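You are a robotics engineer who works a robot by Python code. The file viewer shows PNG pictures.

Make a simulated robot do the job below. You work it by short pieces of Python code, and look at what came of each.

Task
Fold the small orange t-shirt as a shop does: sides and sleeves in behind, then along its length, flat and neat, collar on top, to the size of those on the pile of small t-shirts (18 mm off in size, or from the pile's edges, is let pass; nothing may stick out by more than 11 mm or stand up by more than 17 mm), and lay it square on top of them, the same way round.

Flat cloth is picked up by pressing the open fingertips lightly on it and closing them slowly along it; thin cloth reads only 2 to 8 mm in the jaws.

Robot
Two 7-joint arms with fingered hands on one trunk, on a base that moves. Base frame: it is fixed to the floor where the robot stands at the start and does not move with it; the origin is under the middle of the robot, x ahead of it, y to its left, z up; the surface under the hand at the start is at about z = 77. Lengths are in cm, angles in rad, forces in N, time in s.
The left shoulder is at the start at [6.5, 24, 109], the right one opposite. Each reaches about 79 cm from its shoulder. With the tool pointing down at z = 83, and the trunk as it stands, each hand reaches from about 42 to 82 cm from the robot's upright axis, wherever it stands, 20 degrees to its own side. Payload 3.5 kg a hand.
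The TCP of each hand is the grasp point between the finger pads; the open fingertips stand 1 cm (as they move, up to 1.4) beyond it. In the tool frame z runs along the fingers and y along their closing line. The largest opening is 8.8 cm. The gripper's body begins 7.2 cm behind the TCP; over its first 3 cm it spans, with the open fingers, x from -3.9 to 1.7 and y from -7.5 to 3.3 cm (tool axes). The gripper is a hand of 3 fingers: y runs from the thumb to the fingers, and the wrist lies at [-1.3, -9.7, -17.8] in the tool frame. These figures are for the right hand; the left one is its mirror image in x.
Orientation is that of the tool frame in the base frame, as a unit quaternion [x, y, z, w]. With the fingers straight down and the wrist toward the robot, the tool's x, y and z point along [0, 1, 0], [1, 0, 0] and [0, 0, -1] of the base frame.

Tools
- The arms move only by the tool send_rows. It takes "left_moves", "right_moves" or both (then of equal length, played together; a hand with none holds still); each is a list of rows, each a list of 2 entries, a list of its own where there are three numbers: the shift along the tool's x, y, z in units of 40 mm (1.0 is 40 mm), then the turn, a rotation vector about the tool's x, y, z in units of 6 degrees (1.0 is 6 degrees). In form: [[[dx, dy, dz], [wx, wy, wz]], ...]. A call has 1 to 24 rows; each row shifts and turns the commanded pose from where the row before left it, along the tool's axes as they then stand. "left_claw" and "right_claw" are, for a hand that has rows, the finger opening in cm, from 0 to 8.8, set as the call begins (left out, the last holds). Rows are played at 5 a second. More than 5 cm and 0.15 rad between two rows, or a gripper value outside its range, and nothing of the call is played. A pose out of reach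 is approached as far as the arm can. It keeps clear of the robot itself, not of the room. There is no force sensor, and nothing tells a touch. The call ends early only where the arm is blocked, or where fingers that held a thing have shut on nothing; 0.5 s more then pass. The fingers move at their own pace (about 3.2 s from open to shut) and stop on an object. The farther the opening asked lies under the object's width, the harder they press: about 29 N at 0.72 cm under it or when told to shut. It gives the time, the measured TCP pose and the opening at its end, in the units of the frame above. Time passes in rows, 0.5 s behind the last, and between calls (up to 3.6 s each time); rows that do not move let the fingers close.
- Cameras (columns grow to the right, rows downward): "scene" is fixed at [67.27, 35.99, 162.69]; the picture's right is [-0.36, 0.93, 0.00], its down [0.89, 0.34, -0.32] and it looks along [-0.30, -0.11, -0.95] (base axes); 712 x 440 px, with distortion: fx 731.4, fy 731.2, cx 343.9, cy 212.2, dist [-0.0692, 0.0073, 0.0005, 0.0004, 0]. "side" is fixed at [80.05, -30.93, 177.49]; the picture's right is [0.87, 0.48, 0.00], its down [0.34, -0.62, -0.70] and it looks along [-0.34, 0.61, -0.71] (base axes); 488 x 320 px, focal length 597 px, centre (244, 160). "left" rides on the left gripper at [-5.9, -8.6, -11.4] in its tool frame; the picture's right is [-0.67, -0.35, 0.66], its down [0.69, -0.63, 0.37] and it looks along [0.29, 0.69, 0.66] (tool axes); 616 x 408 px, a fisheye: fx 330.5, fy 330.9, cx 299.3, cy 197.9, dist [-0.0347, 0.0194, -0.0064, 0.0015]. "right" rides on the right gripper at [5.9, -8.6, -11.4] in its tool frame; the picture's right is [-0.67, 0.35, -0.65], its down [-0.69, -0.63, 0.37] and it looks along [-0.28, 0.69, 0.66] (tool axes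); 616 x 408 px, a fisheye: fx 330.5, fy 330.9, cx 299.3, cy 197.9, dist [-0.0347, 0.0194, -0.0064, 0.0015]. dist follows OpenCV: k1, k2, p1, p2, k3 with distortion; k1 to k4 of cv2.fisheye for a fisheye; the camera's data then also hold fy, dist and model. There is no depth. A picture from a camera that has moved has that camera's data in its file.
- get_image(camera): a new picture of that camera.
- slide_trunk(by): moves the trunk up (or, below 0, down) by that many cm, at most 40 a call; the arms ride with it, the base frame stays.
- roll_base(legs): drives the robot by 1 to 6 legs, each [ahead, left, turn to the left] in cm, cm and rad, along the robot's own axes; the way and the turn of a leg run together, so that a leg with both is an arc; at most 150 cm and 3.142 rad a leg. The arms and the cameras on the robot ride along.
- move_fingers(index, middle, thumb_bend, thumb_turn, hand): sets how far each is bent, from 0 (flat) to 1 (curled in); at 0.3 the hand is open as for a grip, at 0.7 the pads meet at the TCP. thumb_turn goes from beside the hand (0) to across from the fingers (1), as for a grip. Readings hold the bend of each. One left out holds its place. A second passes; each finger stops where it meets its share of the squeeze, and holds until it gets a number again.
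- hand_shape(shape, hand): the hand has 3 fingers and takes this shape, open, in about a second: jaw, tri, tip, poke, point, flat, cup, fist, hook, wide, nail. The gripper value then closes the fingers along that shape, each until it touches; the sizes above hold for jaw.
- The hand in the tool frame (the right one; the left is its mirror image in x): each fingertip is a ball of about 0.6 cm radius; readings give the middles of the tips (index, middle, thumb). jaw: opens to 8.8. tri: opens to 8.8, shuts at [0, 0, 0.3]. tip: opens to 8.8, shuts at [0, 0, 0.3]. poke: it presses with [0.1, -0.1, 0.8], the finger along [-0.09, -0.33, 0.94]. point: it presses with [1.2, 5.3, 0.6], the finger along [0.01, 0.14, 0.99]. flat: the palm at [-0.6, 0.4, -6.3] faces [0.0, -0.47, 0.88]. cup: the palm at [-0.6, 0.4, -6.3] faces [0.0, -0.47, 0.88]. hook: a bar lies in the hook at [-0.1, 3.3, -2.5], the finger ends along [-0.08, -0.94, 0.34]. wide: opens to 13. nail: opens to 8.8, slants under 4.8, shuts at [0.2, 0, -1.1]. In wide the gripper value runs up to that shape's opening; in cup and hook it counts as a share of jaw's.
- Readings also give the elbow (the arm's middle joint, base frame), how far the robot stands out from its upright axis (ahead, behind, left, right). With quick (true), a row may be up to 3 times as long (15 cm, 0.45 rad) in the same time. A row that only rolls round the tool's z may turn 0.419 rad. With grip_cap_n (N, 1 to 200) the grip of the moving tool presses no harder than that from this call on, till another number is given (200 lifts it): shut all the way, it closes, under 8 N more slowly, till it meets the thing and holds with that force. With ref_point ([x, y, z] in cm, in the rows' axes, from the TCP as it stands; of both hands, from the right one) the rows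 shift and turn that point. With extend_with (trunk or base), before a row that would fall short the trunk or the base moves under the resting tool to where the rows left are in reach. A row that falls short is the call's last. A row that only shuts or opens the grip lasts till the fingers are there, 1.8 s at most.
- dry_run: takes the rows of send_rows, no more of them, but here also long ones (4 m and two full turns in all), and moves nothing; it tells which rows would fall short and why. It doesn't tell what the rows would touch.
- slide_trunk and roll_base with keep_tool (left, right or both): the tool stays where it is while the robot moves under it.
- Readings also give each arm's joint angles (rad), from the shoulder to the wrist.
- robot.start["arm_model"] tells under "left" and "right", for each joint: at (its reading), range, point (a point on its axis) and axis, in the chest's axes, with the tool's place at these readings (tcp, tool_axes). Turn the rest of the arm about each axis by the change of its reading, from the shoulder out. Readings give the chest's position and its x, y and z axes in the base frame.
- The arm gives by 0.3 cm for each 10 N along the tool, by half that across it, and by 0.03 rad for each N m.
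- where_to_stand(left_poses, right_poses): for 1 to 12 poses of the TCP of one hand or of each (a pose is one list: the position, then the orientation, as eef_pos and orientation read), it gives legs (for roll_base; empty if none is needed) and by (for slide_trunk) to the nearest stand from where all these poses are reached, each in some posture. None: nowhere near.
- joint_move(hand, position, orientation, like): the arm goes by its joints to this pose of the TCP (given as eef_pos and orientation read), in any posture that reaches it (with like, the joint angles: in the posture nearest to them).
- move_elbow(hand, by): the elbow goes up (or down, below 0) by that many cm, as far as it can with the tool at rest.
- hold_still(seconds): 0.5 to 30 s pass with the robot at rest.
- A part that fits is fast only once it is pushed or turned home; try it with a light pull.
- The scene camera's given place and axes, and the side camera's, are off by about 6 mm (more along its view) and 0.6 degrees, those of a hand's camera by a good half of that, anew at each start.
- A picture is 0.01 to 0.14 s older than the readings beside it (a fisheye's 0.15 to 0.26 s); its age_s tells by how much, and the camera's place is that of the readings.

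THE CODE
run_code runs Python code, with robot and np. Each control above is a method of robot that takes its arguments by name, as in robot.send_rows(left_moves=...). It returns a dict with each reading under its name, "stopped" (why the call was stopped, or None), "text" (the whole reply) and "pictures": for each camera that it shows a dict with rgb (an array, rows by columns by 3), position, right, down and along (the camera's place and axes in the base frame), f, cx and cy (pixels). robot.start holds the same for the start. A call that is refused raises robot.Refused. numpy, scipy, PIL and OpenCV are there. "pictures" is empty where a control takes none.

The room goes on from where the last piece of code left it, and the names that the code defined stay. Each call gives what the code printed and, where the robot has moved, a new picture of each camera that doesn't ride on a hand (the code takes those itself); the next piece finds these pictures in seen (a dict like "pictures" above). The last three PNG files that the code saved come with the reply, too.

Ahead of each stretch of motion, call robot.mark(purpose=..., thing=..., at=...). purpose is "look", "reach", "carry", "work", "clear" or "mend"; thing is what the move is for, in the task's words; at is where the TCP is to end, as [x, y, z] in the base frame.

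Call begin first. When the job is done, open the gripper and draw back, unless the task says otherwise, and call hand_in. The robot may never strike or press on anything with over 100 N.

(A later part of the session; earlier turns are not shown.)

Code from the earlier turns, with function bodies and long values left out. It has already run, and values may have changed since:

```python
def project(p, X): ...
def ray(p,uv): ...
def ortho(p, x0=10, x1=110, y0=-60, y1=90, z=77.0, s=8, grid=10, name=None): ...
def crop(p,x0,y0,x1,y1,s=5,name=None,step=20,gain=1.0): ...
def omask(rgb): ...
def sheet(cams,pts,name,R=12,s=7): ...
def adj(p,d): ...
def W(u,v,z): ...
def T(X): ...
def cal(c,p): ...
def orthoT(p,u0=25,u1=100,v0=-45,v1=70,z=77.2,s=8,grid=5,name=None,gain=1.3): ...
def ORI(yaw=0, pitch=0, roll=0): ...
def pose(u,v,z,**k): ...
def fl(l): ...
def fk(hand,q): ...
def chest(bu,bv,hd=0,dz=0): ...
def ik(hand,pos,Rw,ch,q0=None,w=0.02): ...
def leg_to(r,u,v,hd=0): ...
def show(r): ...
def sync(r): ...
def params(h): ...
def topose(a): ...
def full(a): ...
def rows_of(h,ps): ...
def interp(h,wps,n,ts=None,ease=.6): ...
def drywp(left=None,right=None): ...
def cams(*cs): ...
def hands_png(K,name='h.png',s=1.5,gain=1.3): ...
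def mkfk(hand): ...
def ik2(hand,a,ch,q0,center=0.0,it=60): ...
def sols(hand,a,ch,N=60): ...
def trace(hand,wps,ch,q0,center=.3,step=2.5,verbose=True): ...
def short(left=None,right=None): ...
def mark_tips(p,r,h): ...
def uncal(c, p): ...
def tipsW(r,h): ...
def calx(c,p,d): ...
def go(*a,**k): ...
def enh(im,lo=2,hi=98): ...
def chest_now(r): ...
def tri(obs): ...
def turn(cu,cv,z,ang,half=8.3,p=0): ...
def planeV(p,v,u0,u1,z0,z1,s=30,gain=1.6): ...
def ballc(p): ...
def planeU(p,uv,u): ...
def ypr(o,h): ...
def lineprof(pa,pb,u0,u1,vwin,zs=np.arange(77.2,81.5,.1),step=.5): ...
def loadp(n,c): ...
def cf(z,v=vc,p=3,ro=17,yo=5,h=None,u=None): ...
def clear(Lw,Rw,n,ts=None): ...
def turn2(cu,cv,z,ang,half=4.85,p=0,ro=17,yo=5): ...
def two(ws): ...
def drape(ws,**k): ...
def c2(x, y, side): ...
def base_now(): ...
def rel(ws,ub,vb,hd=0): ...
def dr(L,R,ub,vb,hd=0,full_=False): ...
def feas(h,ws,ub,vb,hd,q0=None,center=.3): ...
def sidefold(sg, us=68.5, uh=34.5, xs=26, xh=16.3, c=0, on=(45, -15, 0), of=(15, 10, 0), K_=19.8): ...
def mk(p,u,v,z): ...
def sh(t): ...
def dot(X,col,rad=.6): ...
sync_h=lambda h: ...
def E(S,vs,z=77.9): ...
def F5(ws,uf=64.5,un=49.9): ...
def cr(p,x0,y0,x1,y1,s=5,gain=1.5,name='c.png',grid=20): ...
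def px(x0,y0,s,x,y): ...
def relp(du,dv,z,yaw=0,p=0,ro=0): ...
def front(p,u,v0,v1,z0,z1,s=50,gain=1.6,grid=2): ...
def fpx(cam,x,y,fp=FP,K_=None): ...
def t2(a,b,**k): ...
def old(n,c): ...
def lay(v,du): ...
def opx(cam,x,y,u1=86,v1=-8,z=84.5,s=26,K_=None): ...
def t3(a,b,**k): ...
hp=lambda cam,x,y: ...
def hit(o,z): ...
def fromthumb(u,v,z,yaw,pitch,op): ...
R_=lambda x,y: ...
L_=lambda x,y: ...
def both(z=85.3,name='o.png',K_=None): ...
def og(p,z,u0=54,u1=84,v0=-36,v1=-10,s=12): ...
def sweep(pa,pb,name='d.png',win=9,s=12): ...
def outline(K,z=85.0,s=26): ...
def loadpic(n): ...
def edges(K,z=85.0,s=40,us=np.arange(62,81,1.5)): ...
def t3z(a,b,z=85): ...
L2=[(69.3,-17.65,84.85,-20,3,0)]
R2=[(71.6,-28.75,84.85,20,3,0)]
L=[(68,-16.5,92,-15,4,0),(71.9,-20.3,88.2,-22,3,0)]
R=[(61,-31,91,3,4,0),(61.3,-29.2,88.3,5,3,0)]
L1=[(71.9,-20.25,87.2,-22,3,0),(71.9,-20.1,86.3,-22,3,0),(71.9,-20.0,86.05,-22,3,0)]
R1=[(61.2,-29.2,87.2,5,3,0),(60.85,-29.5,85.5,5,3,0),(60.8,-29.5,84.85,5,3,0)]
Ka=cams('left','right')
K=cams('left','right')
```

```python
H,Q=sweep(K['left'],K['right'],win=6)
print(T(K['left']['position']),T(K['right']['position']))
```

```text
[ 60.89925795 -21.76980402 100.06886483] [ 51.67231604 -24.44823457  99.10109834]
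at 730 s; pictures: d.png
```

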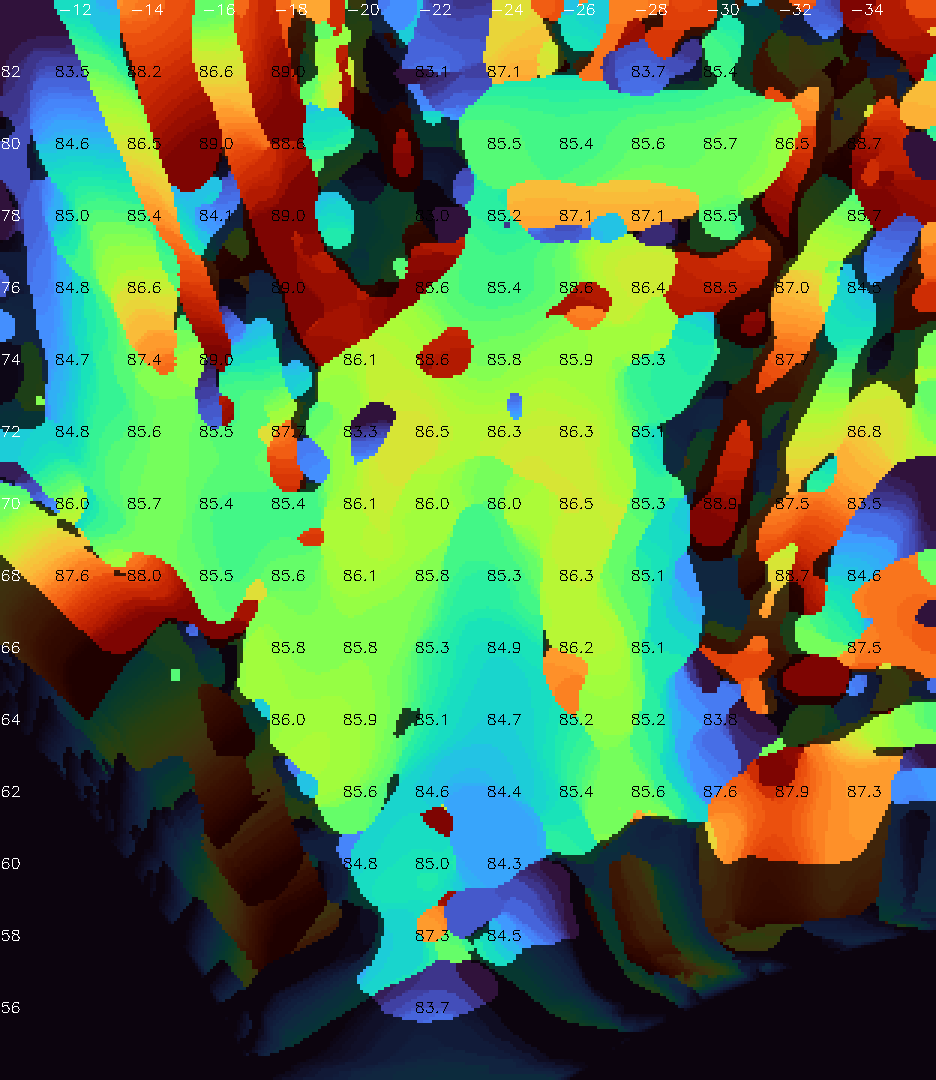

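```python
L=[(71.2,-18.6,88.6,-20,3,0),(70.6,-17.9,87.2,-20,3,0)]; R=[(66.5,-29,89.3,14,3,0),(71.6,-28.0,87.4,17,3,0)]
L1=[(70.6,-17.8,85.9,-20,3,0),(70.6,-17.5,85.5,-20,3,0),(70.6,-16.9,85.5,-20,3,0)]; R1=[(71.6,-28.1,85.8,17,3,0),(71.6,-28.5,85.4,17,3,0),(71.6,-29.4,85.4,17,3,0)]
print(short(L+L1,R+R1))
mk('work',*R1[-1][:3])
go(L,R,n=9,right_claw=4.5,ease=.5)
go(L1,R1,n=10,ease=.3,hold=1)
Ka=cams('left','right'); both(85,name='a.png',K_=Ka)
go([(70.6,-16.9,88.6,-20,3,0)],[(71.6,-29.4,88.6,17,3,0)],n=5,ease=.4)
K=cams('left','right'); both(85); H,Q=sweep(K['left'],K['right'],win=6)
```

```text
every row is in reach
t 732.4 stopped None
left [ 70.68 -17.89  87.21] ypr [-19.8   2.9  -0.2] open 3.16 bend [0.57, 0.56, 0.54, 1.0] 
    tips [[72.52, -19.06, 87.04], [72.96, -17.77, 87.04], [68.54, -17.21, 86.86]] 
    q [1.63, 0.759, -0.915, 1.522, 1.429, -1.545, 1.175] elb [44.6  9.8 97.8]
right [ 71.63 -27.92  87.48] ypr [17.   2.9 -0.2] open 4.24 bend [0.5, 0.5, 0.51, 1.0] 
    tips [[74.15, -26.59, 87.29], [74.6, -27.95, 87.2], [68.9, -28.78, 86.94]] 
    q [1.703, 0.735, -1.0, 1.457, 1.429, -1.517, 1.227] elb [ 45.1 -55.3  99.4]
base [  3.1 -23.6] 0.1 chest z 100.61
  err left [0.08 0.01 0.01]
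  err right [0.03 0.08 0.08]
t 734.9 stopped None
left [ 70.67 -16.92  85.55] ypr [-19.8   2.9  -0.2] open 3.16 bend [0.57, 0.56, 0.54, 1.0] 
    tips [[72.52, -18.08, 85.38], [72.96, -16.8, 85.38], [68.53, -16.23, 85.2]] 
    q [1.587, 0.778, -0.913, 1.541, 1.398, -1.51, 1.155] elb [44.2 10.6 96.8]
right [ 71.65 -29.36  85.52] ypr [17.   2.9 -0. ] open 4.44 bend [0.5, 0.5, 0.5, 1.0] 
    tips [[74.17, -28.02, 85.33], [74.61, -29.38, 85.23], [68.91, -30.21, 84.97]] 
    q [1.651, 0.764, -0.998, 1.487, 1.393, -1.477, 1.208] elb [ 44.6 -56.5  98.2]
base [  3.1 -23.6] 0.1 chest z 100.61
  err left [ 0.07 -0.02  0.05]
  err right [0.05 0.04 0.12]
t 736.6 stopped None
left [ 70.71 -16.98  88.56] ypr [-19.8   2.9  -0.2] open 3.16 bend [0.57, 0.56, 0.54, 1.0] 
    tips [[72.56, -18.14, 88.39], [73.0, -16.86, 88.39], [68.57, -16.29, 88.21]] 
    q [1.644, 0.785, -0.899, 1.527, 1.466, -1.562, 1.161] elb [44.5 10.3 98.5]
right [ 71.65 -29.38  88.63] ypr [17.   2.9 -0. ] open 4.42 bend [0.5, 0.5, 0.5, 1.0] 
    tips [[74.17, -28.04, 88.44], [74.62, -29.4, 88.34], [68.92, -30.24, 88.08]] 
    q [1.705, 0.773, -0.981, 1.477, 1.463, -1.531, 1.21] elb [ 44.9 -56.3  99.9]
base [  3.1 -23.6] 0.1 chest z 100.6
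  err left [ 0.11 -0.08 -0.04]
  err right [0.05 0.02 0.03]
at 737 s; pictures: scene, side, a.png, o.png, d.png
```

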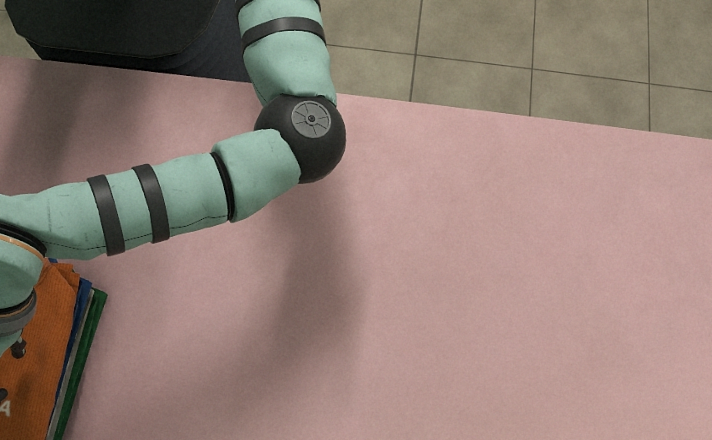

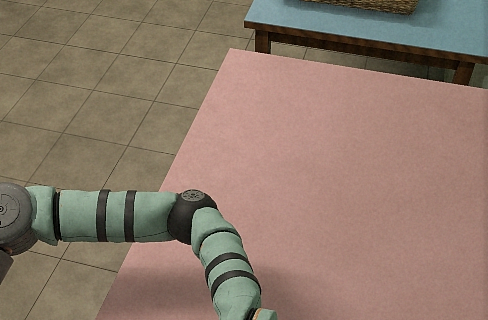

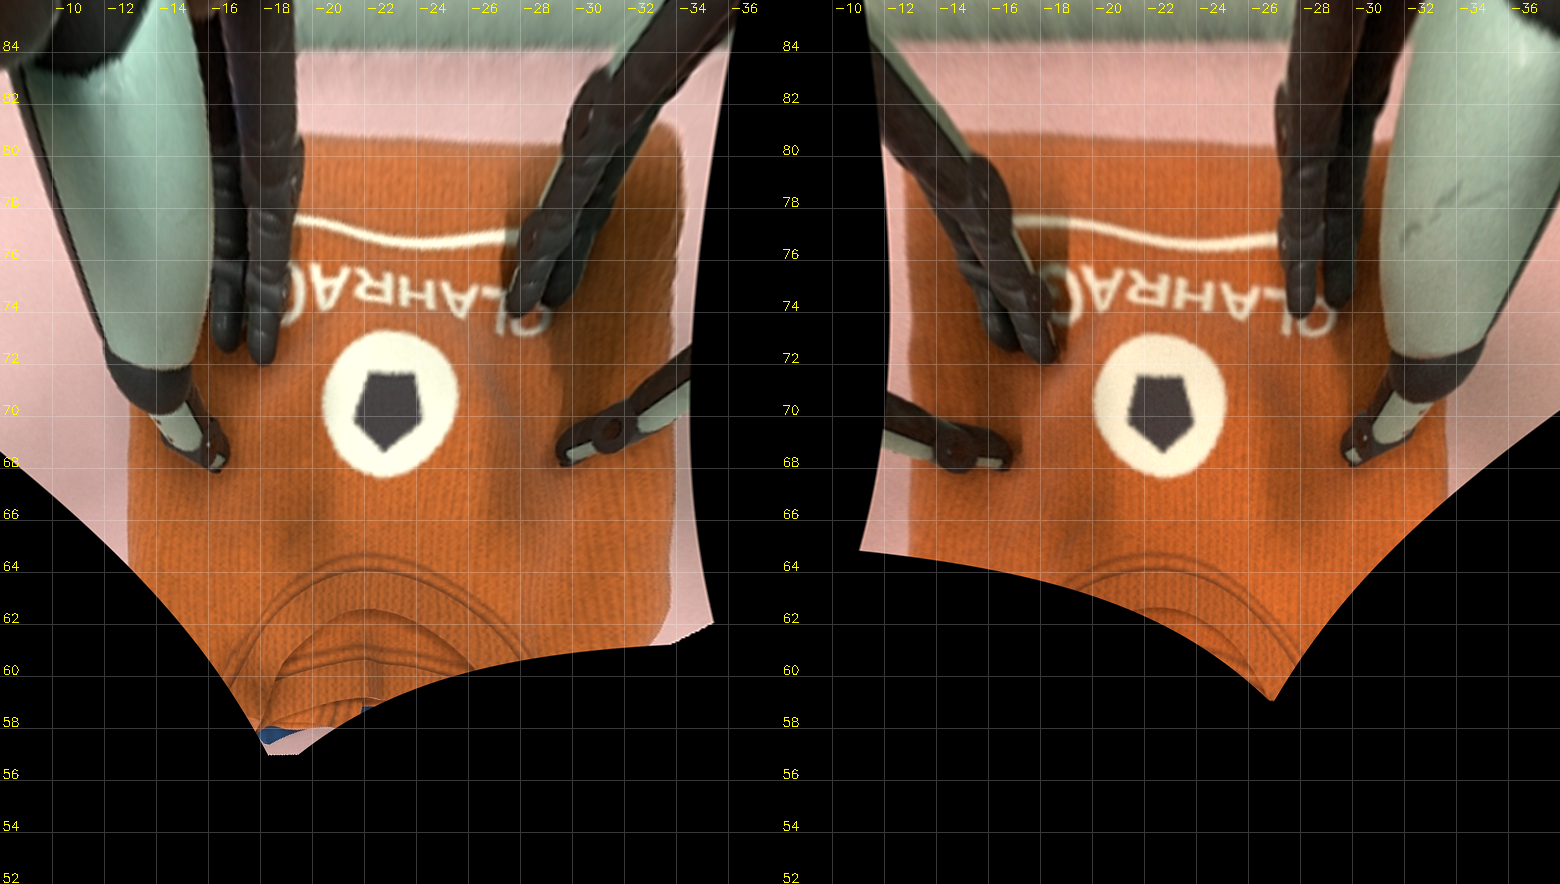

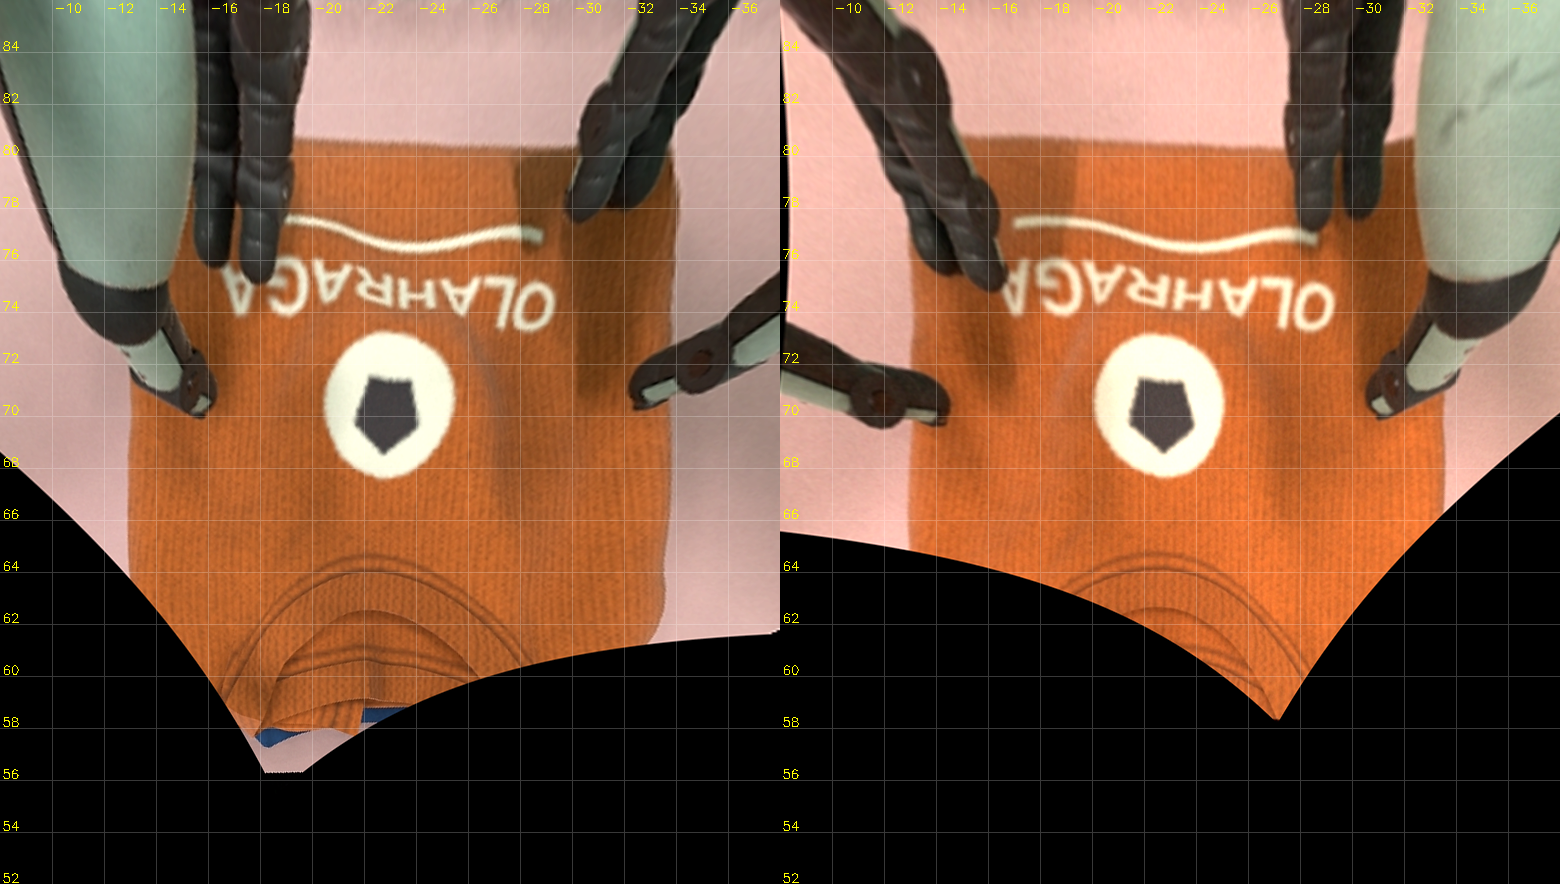

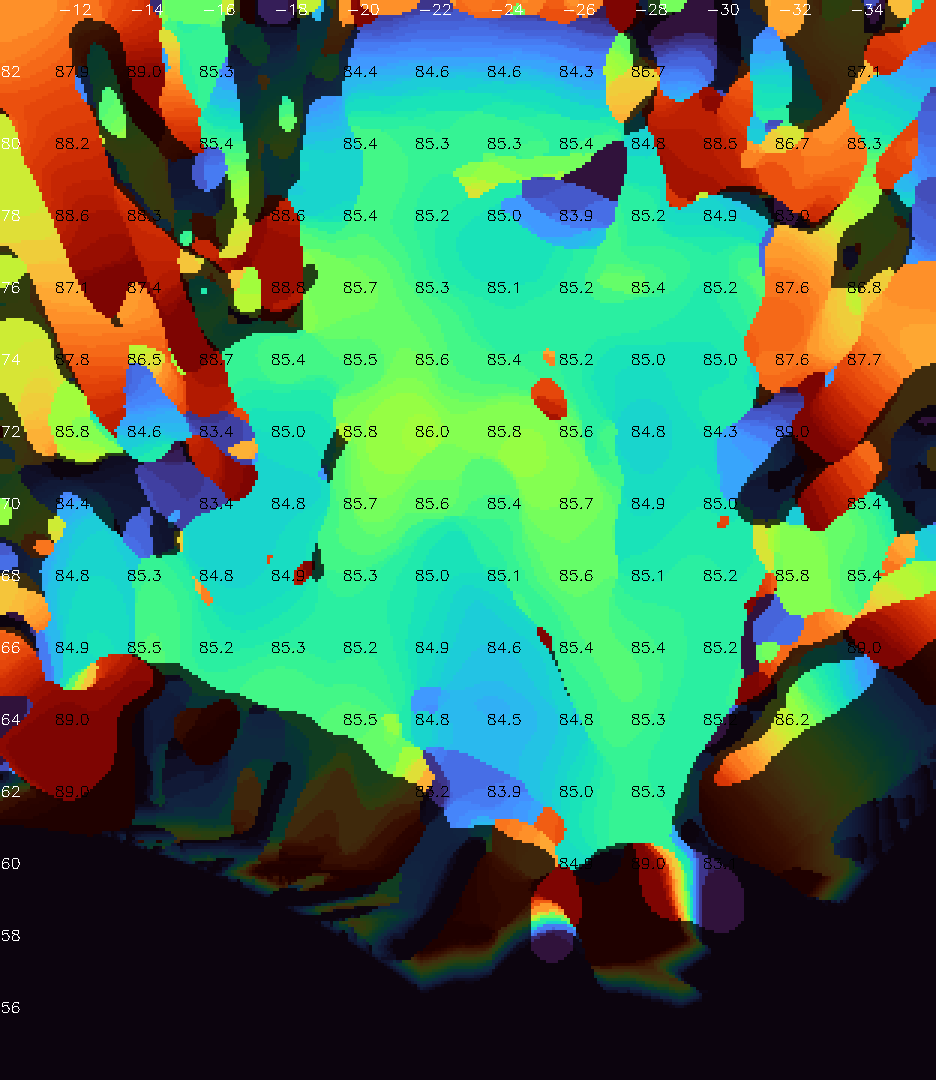

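```python
L=[(66,-14.5,93,-10,4,0),(59,-11,96,0,5,0)]; R=[(67,-31.8,93,9,4,0),(59,-35.5,96,0,5,0)]
mk('clear',*R[-1][:3])
go(L,R,n=11,ease=.5,left_claw=6,right_claw=6)
K=cams(); both(85); outline(K); H,Q=sweep(K['left'],K['right'],win=7); hands_png(K,'h.png',gain=1.6)
```

```text
t 739.3 stopped None
left [ 59.13 -11.01  96.02] ypr [-0.   4.9  0.1] open 5.68 bend [0.43, 0.43, 0.45, 0.99] 
    tips [[62.68, -11.55, 96.04], [62.85, -9.96, 96.06], [55.44, -11.02, 95.53]] 
    q [1.831, 1.126, -0.986, 2.075, 1.794, -1.984, 1.967] elb [ 40.3  17.3 106.5]
right [ 59.03 -35.47  96.05] ypr [0.1 5.1 0.2] open 5.98 bend [0.43, 0.43, 0.43, 0.99] 
    tips [[62.65, -35.02, 96.05], [62.64, -36.26, 95.95], [55.43, -35.46, 95.37]] 
    q [1.88, 1.134, -1.045, 2.079, 1.784, -1.937, 1.97] elb [ 40.2 -64.  107.5]
base [  3.1 -23.6] 0.1 chest z 100.61
  err left [ 0.13 -0.01  0.02]
  err right [0.03 0.03 0.05]
left [ 49.1 -16.8 106.9]
 u [59. 61. 63. 65. 67. 69. 71. 73. 75. 77. 79.]
 L [-13.88 -13.27 -13.   -12.77 -12.73 -12.81 -12.85 -12.85 -12.85 -12.81
 -12.88]
 R [-32.23 -32.31 -33.27 -33.27 -33.46 -33.46 -33.42 -33.42 -33.46 -33.62
 -33.62]
 v [-14.5 -16.5 -18.5 -20.5 -22.5 -24.5 -26.5 -28.5 -30.5 -32.5]
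 F [80.69 80.62 80.62 80.46 80.38 80.31 80.23 80.23 80.35 80.88]
 N [58.12 57.27 57.31 57.31 58.15 58.19 57.27 57.46 58.08 61.27]
right [ 50.  -29.7 106.5]
 u [59. 61. 63. 65. 67. 69. 71. 73. 75. 77. 79.]
 L [-15.69 -13.46 -13.08 -13.   -13.   -13.12 -13.12 -13.15 -13.15 -13.04
 -12.96]
 R [-32.81 -33.   -33.23 -33.35 -33.38 -33.42 -33.46 -33.5  -33.38 -33.5
 -33.35]
 v [-14.5 -16.5 -18.5 -20.5 -22.5 -24.5 -26.5 -28.5 -30.5 -32.5]
 F [80.65 80.5  80.5  80.38 80.31 80.23 80.12 80.08 80.19 80.69]
 N [60.   58.46 57.12 57.15 58.   58.04 57.58 57.54 57.31 58.08]
at 739 s; pictures: scene, side, o.png, d.png, h.png
```

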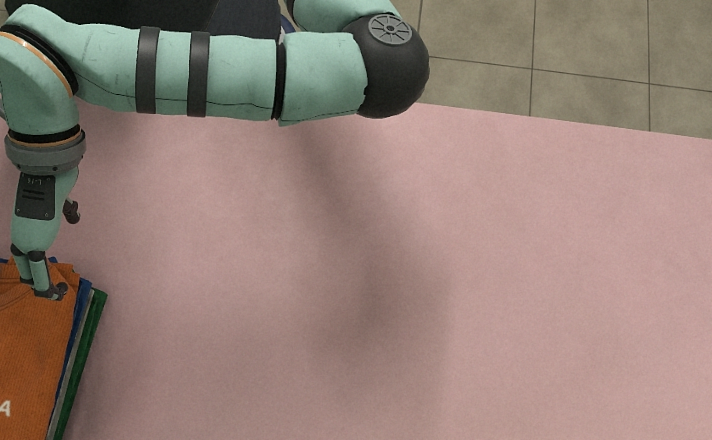

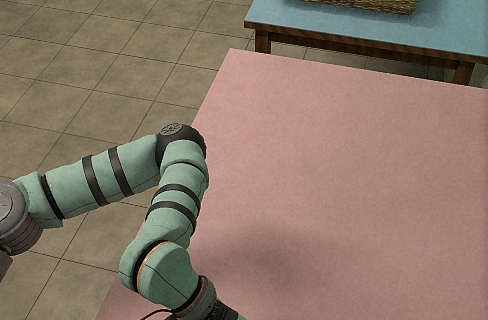

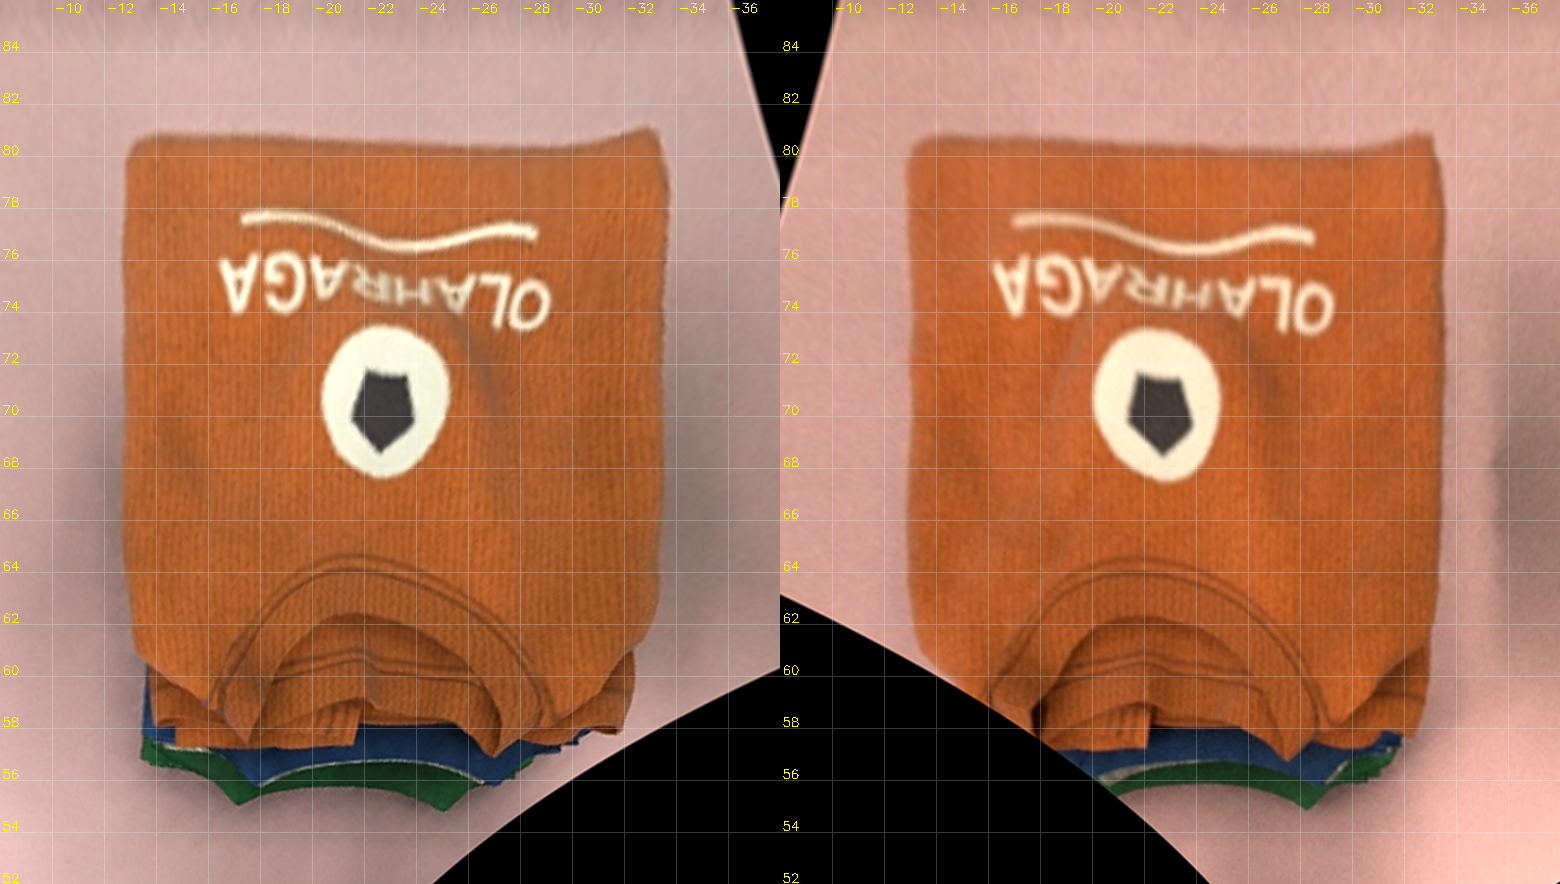

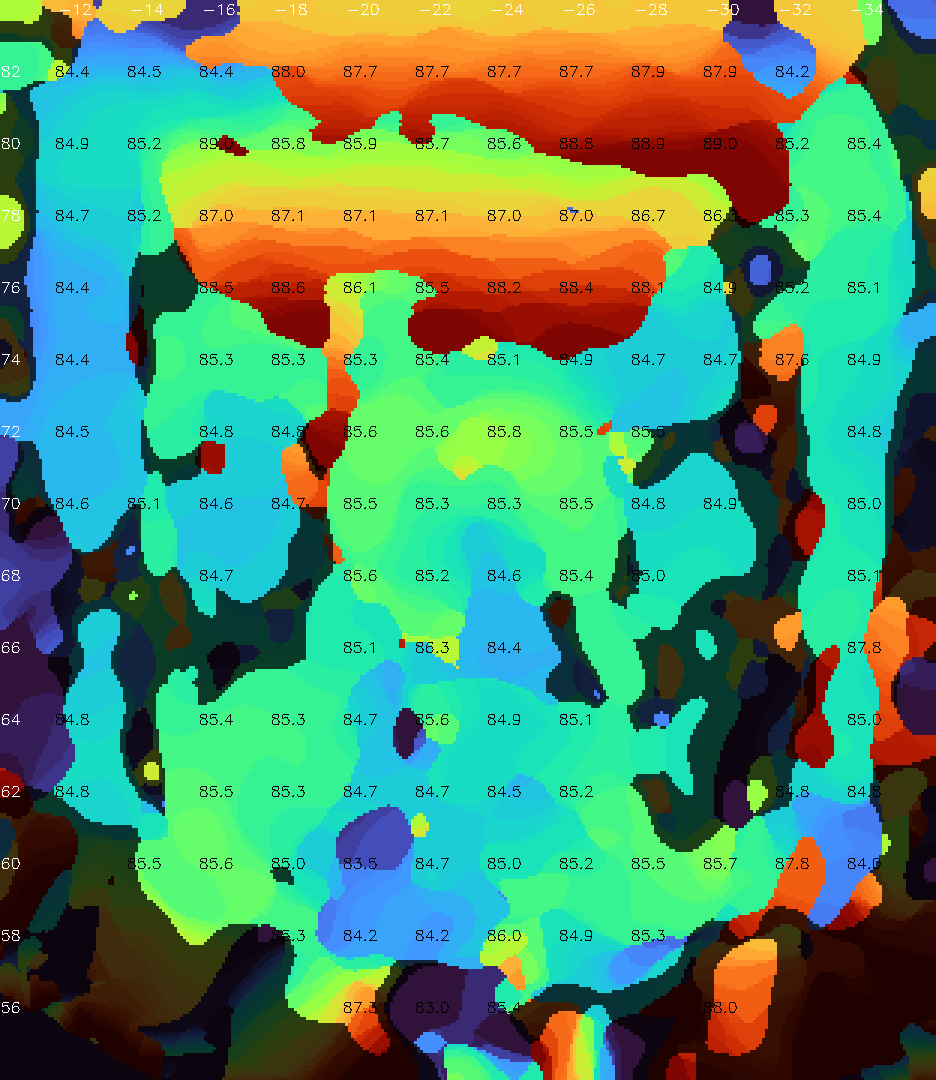

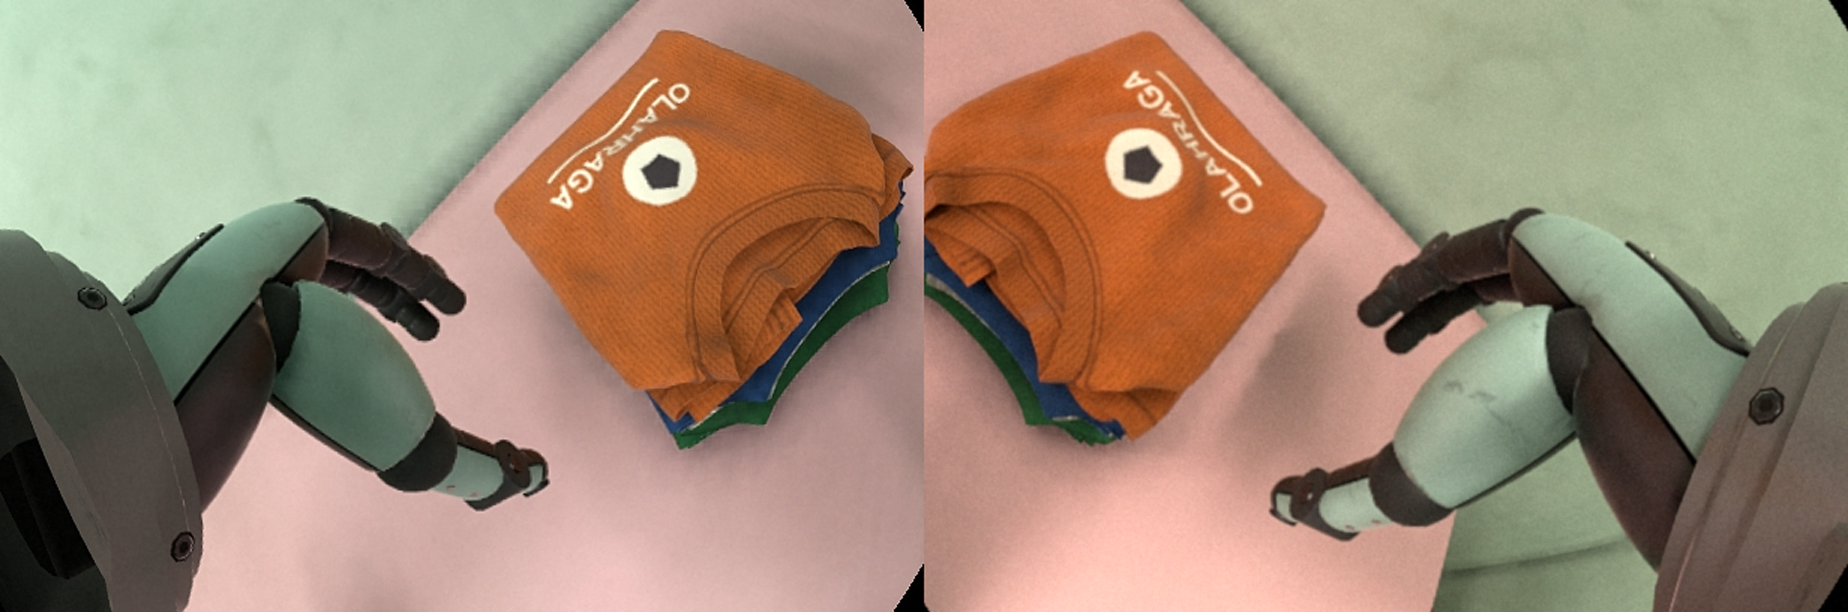

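```python
for n,a,b in [('line L',(243,219),(1015,221)),('line R',(535,234),(1312,239)),('A',(240,312),(1014,316)),('O',(530,306),(1314,310)),('FR',(651,127),(1428,133)),('FL',(140,141),(920,141)),('ball top',(385,374),(1158,376)),('Rtip',(494,757),(1288,760)),('Ltip',(249,742),(1040,746))]: print(n,t3z(a,b))
L=[(57.5,-5,104,0,8,0)]; R=[(57.5,-41.5,104,0,8,0)]
print(short(L,R))
mk('clear',*R[-1][:3])
go(L,R,n=9,left_claw=8.8,right_claw=8.8,hold=3)
K=cams(); both(85); outline(K); hands_png(K,'h.png',gain=1.6)
```

```text
line L (array([ 76.88, -17.33,  85.51]), [0.2, 0.2])
line R (array([ 76.71, -28.47,  85.16]), [0.6, 0.6])
A (array([ 73.46, -17.22,  85.41]), [0.5, 0.5])
O (array([ 74.49, -28.52,  84.7 ]), [0.5, 0.5])
FR (array([ 80.83, -32.91,  85.11]), [0.6, 0.6])
FL (array([ 80.59, -13.38,  84.99]), [0.0, 0.0])
ball top (array([ 71.13, -22.68,  85.44]), [0.3, 0.3])
Rtip (array([ 57.15, -27.44,  84.05]), [0.9, 1.0])
Ltip (array([ 57.64, -17.6 ,  84.31]), [1.1, 1.2])
every row is in reach
t 741.8 stopped None
left [ 57.62  -5.04 104.01] ypr [-0.2  7.8 -0. ] open 8.8 bend [0.3, 0.3, 0.33, 0.97] 
    tips [[62.52, -5.77, 104.47], [62.65, -4.04, 104.35], [52.72, -4.98, 103.22]] 
    q [1.906, 1.33, -0.853, 2.07, 1.981, -2.014, 1.817] elb [ 35.9  21.2 109.6]
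right [ 57.57 -41.44 104.09] ypr [0.2 8.2 0. ] open 8.16 bend [0.31, 0.3, 0.33, 0.98] 
    tips [[62.45, -40.87, 104.54], [62.51, -42.35, 104.32], [52.6, -41.46, 103.35]] 
    q [1.97, 1.346, -0.934, 2.075, 1.967, -1.957, 1.808] elb [ 35.5 -68.1 110.7]
base [  3.1 -23.6] 0.1 chest z 100.52
  err left [ 0.12 -0.04  0.01]
  err right [0.07 0.06 0.09]
left [ 47.1 -10.8 114.4]
 u [59. 61. 63. 65. 67. 69. 71. 73. 75. 77. 79.]
 L [-13.54 -13.23 -12.96 -12.65 -12.65 -12.69 -12.73 -12.73 -12.73 -12.77
 -12.81]
 R [-30.65 -32.35 -33.31 -33.31 -33.54 -33.54 -33.5  -33.5  -33.58 -33.69
 -33.65]
 v [-14.5 -16.5 -18.5 -20.5 -22.5 -24.5 -26.5 -28.5 -30.5 -32.5]
 F [80.65 80.65 80.58 80.5  80.46 80.38 80.27 80.27 80.35 80.73]
 N [57.42 57.27 57.31 57.38 58.23 58.27 57.27 57.65 58.88 61.15]
right [ 47.9 -35.7 114. ]
 u [59. 61. 63. 65. 67. 69. 71. 73. 75. 77. 79.]
 L [-20.81 -17.85 -14.54 -12.96 -12.92 -13.   -13.08 -13.08 -13.08 -12.96
 -12.88]
 R [-32.92 -33.31 -33.38 -33.46 -33.42 -33.69 -33.69 -33.73 -33.69 -33.62
 -33.5 ]
 v [-14.5 -16.5 -18.5 -20.5 -22.5 -24.5 -26.5 -28.5 -30.5 -32.5]
 F [80.77 80.69 80.65 80.54 80.46 80.42 80.35 80.27 80.35 80.73]
 N [63.   61.81 60.54 59.19 58.15 58.23 57.77 57.69 57.46 57.88]
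at 743 s; pictures: scene, side, o.png, h.png
```

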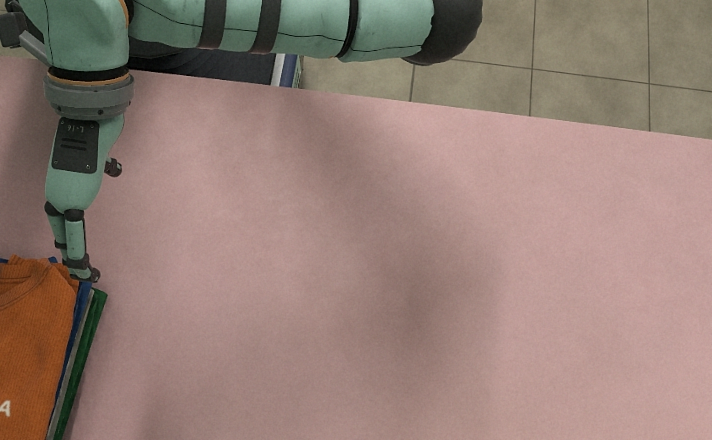

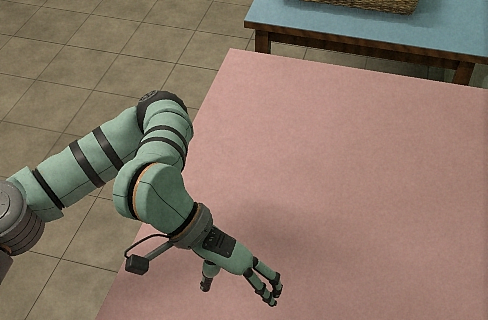

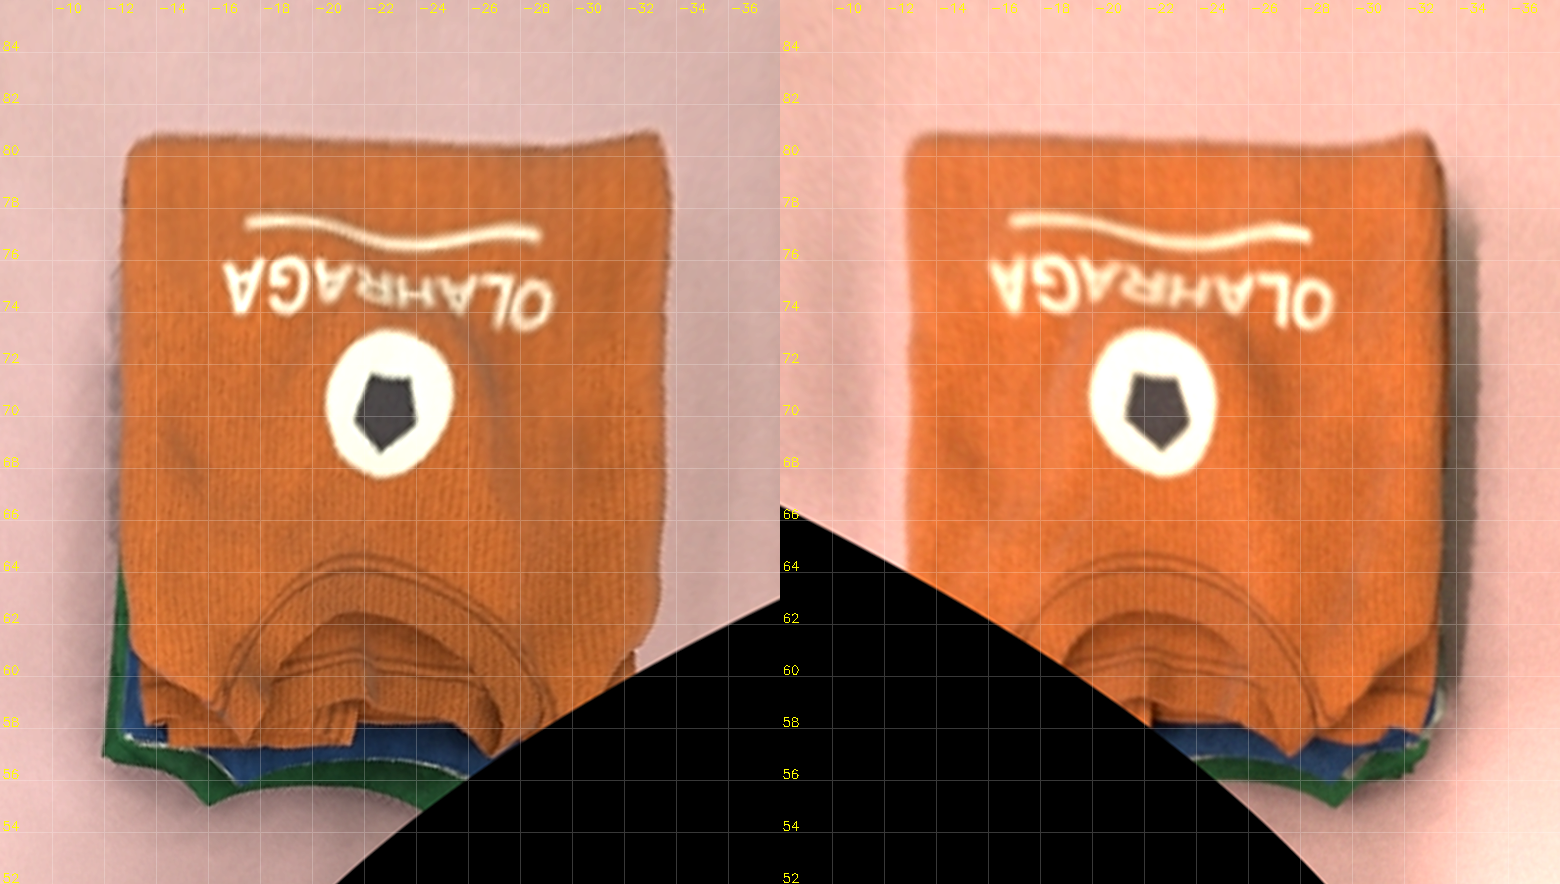

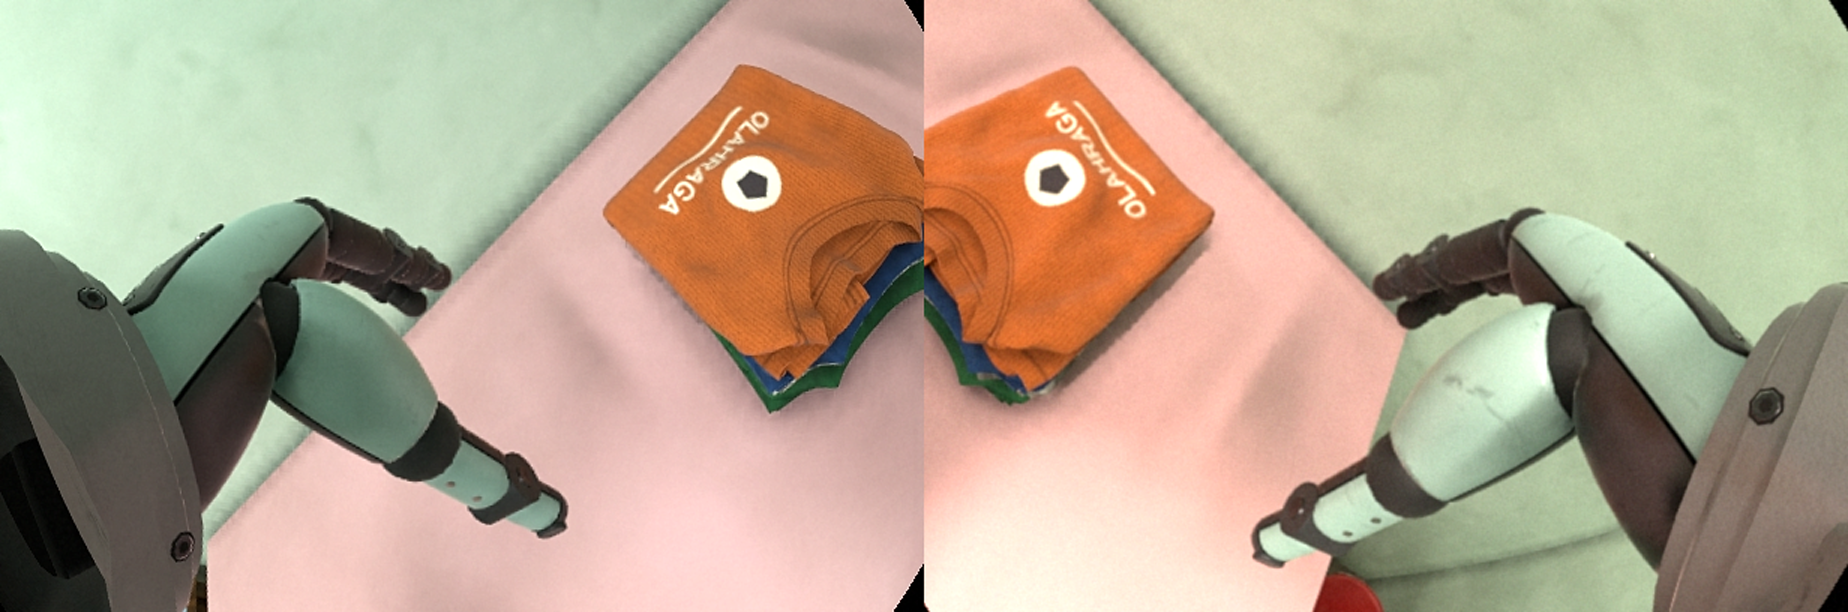

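Request:
hand_in()

```text
Handed in.
```

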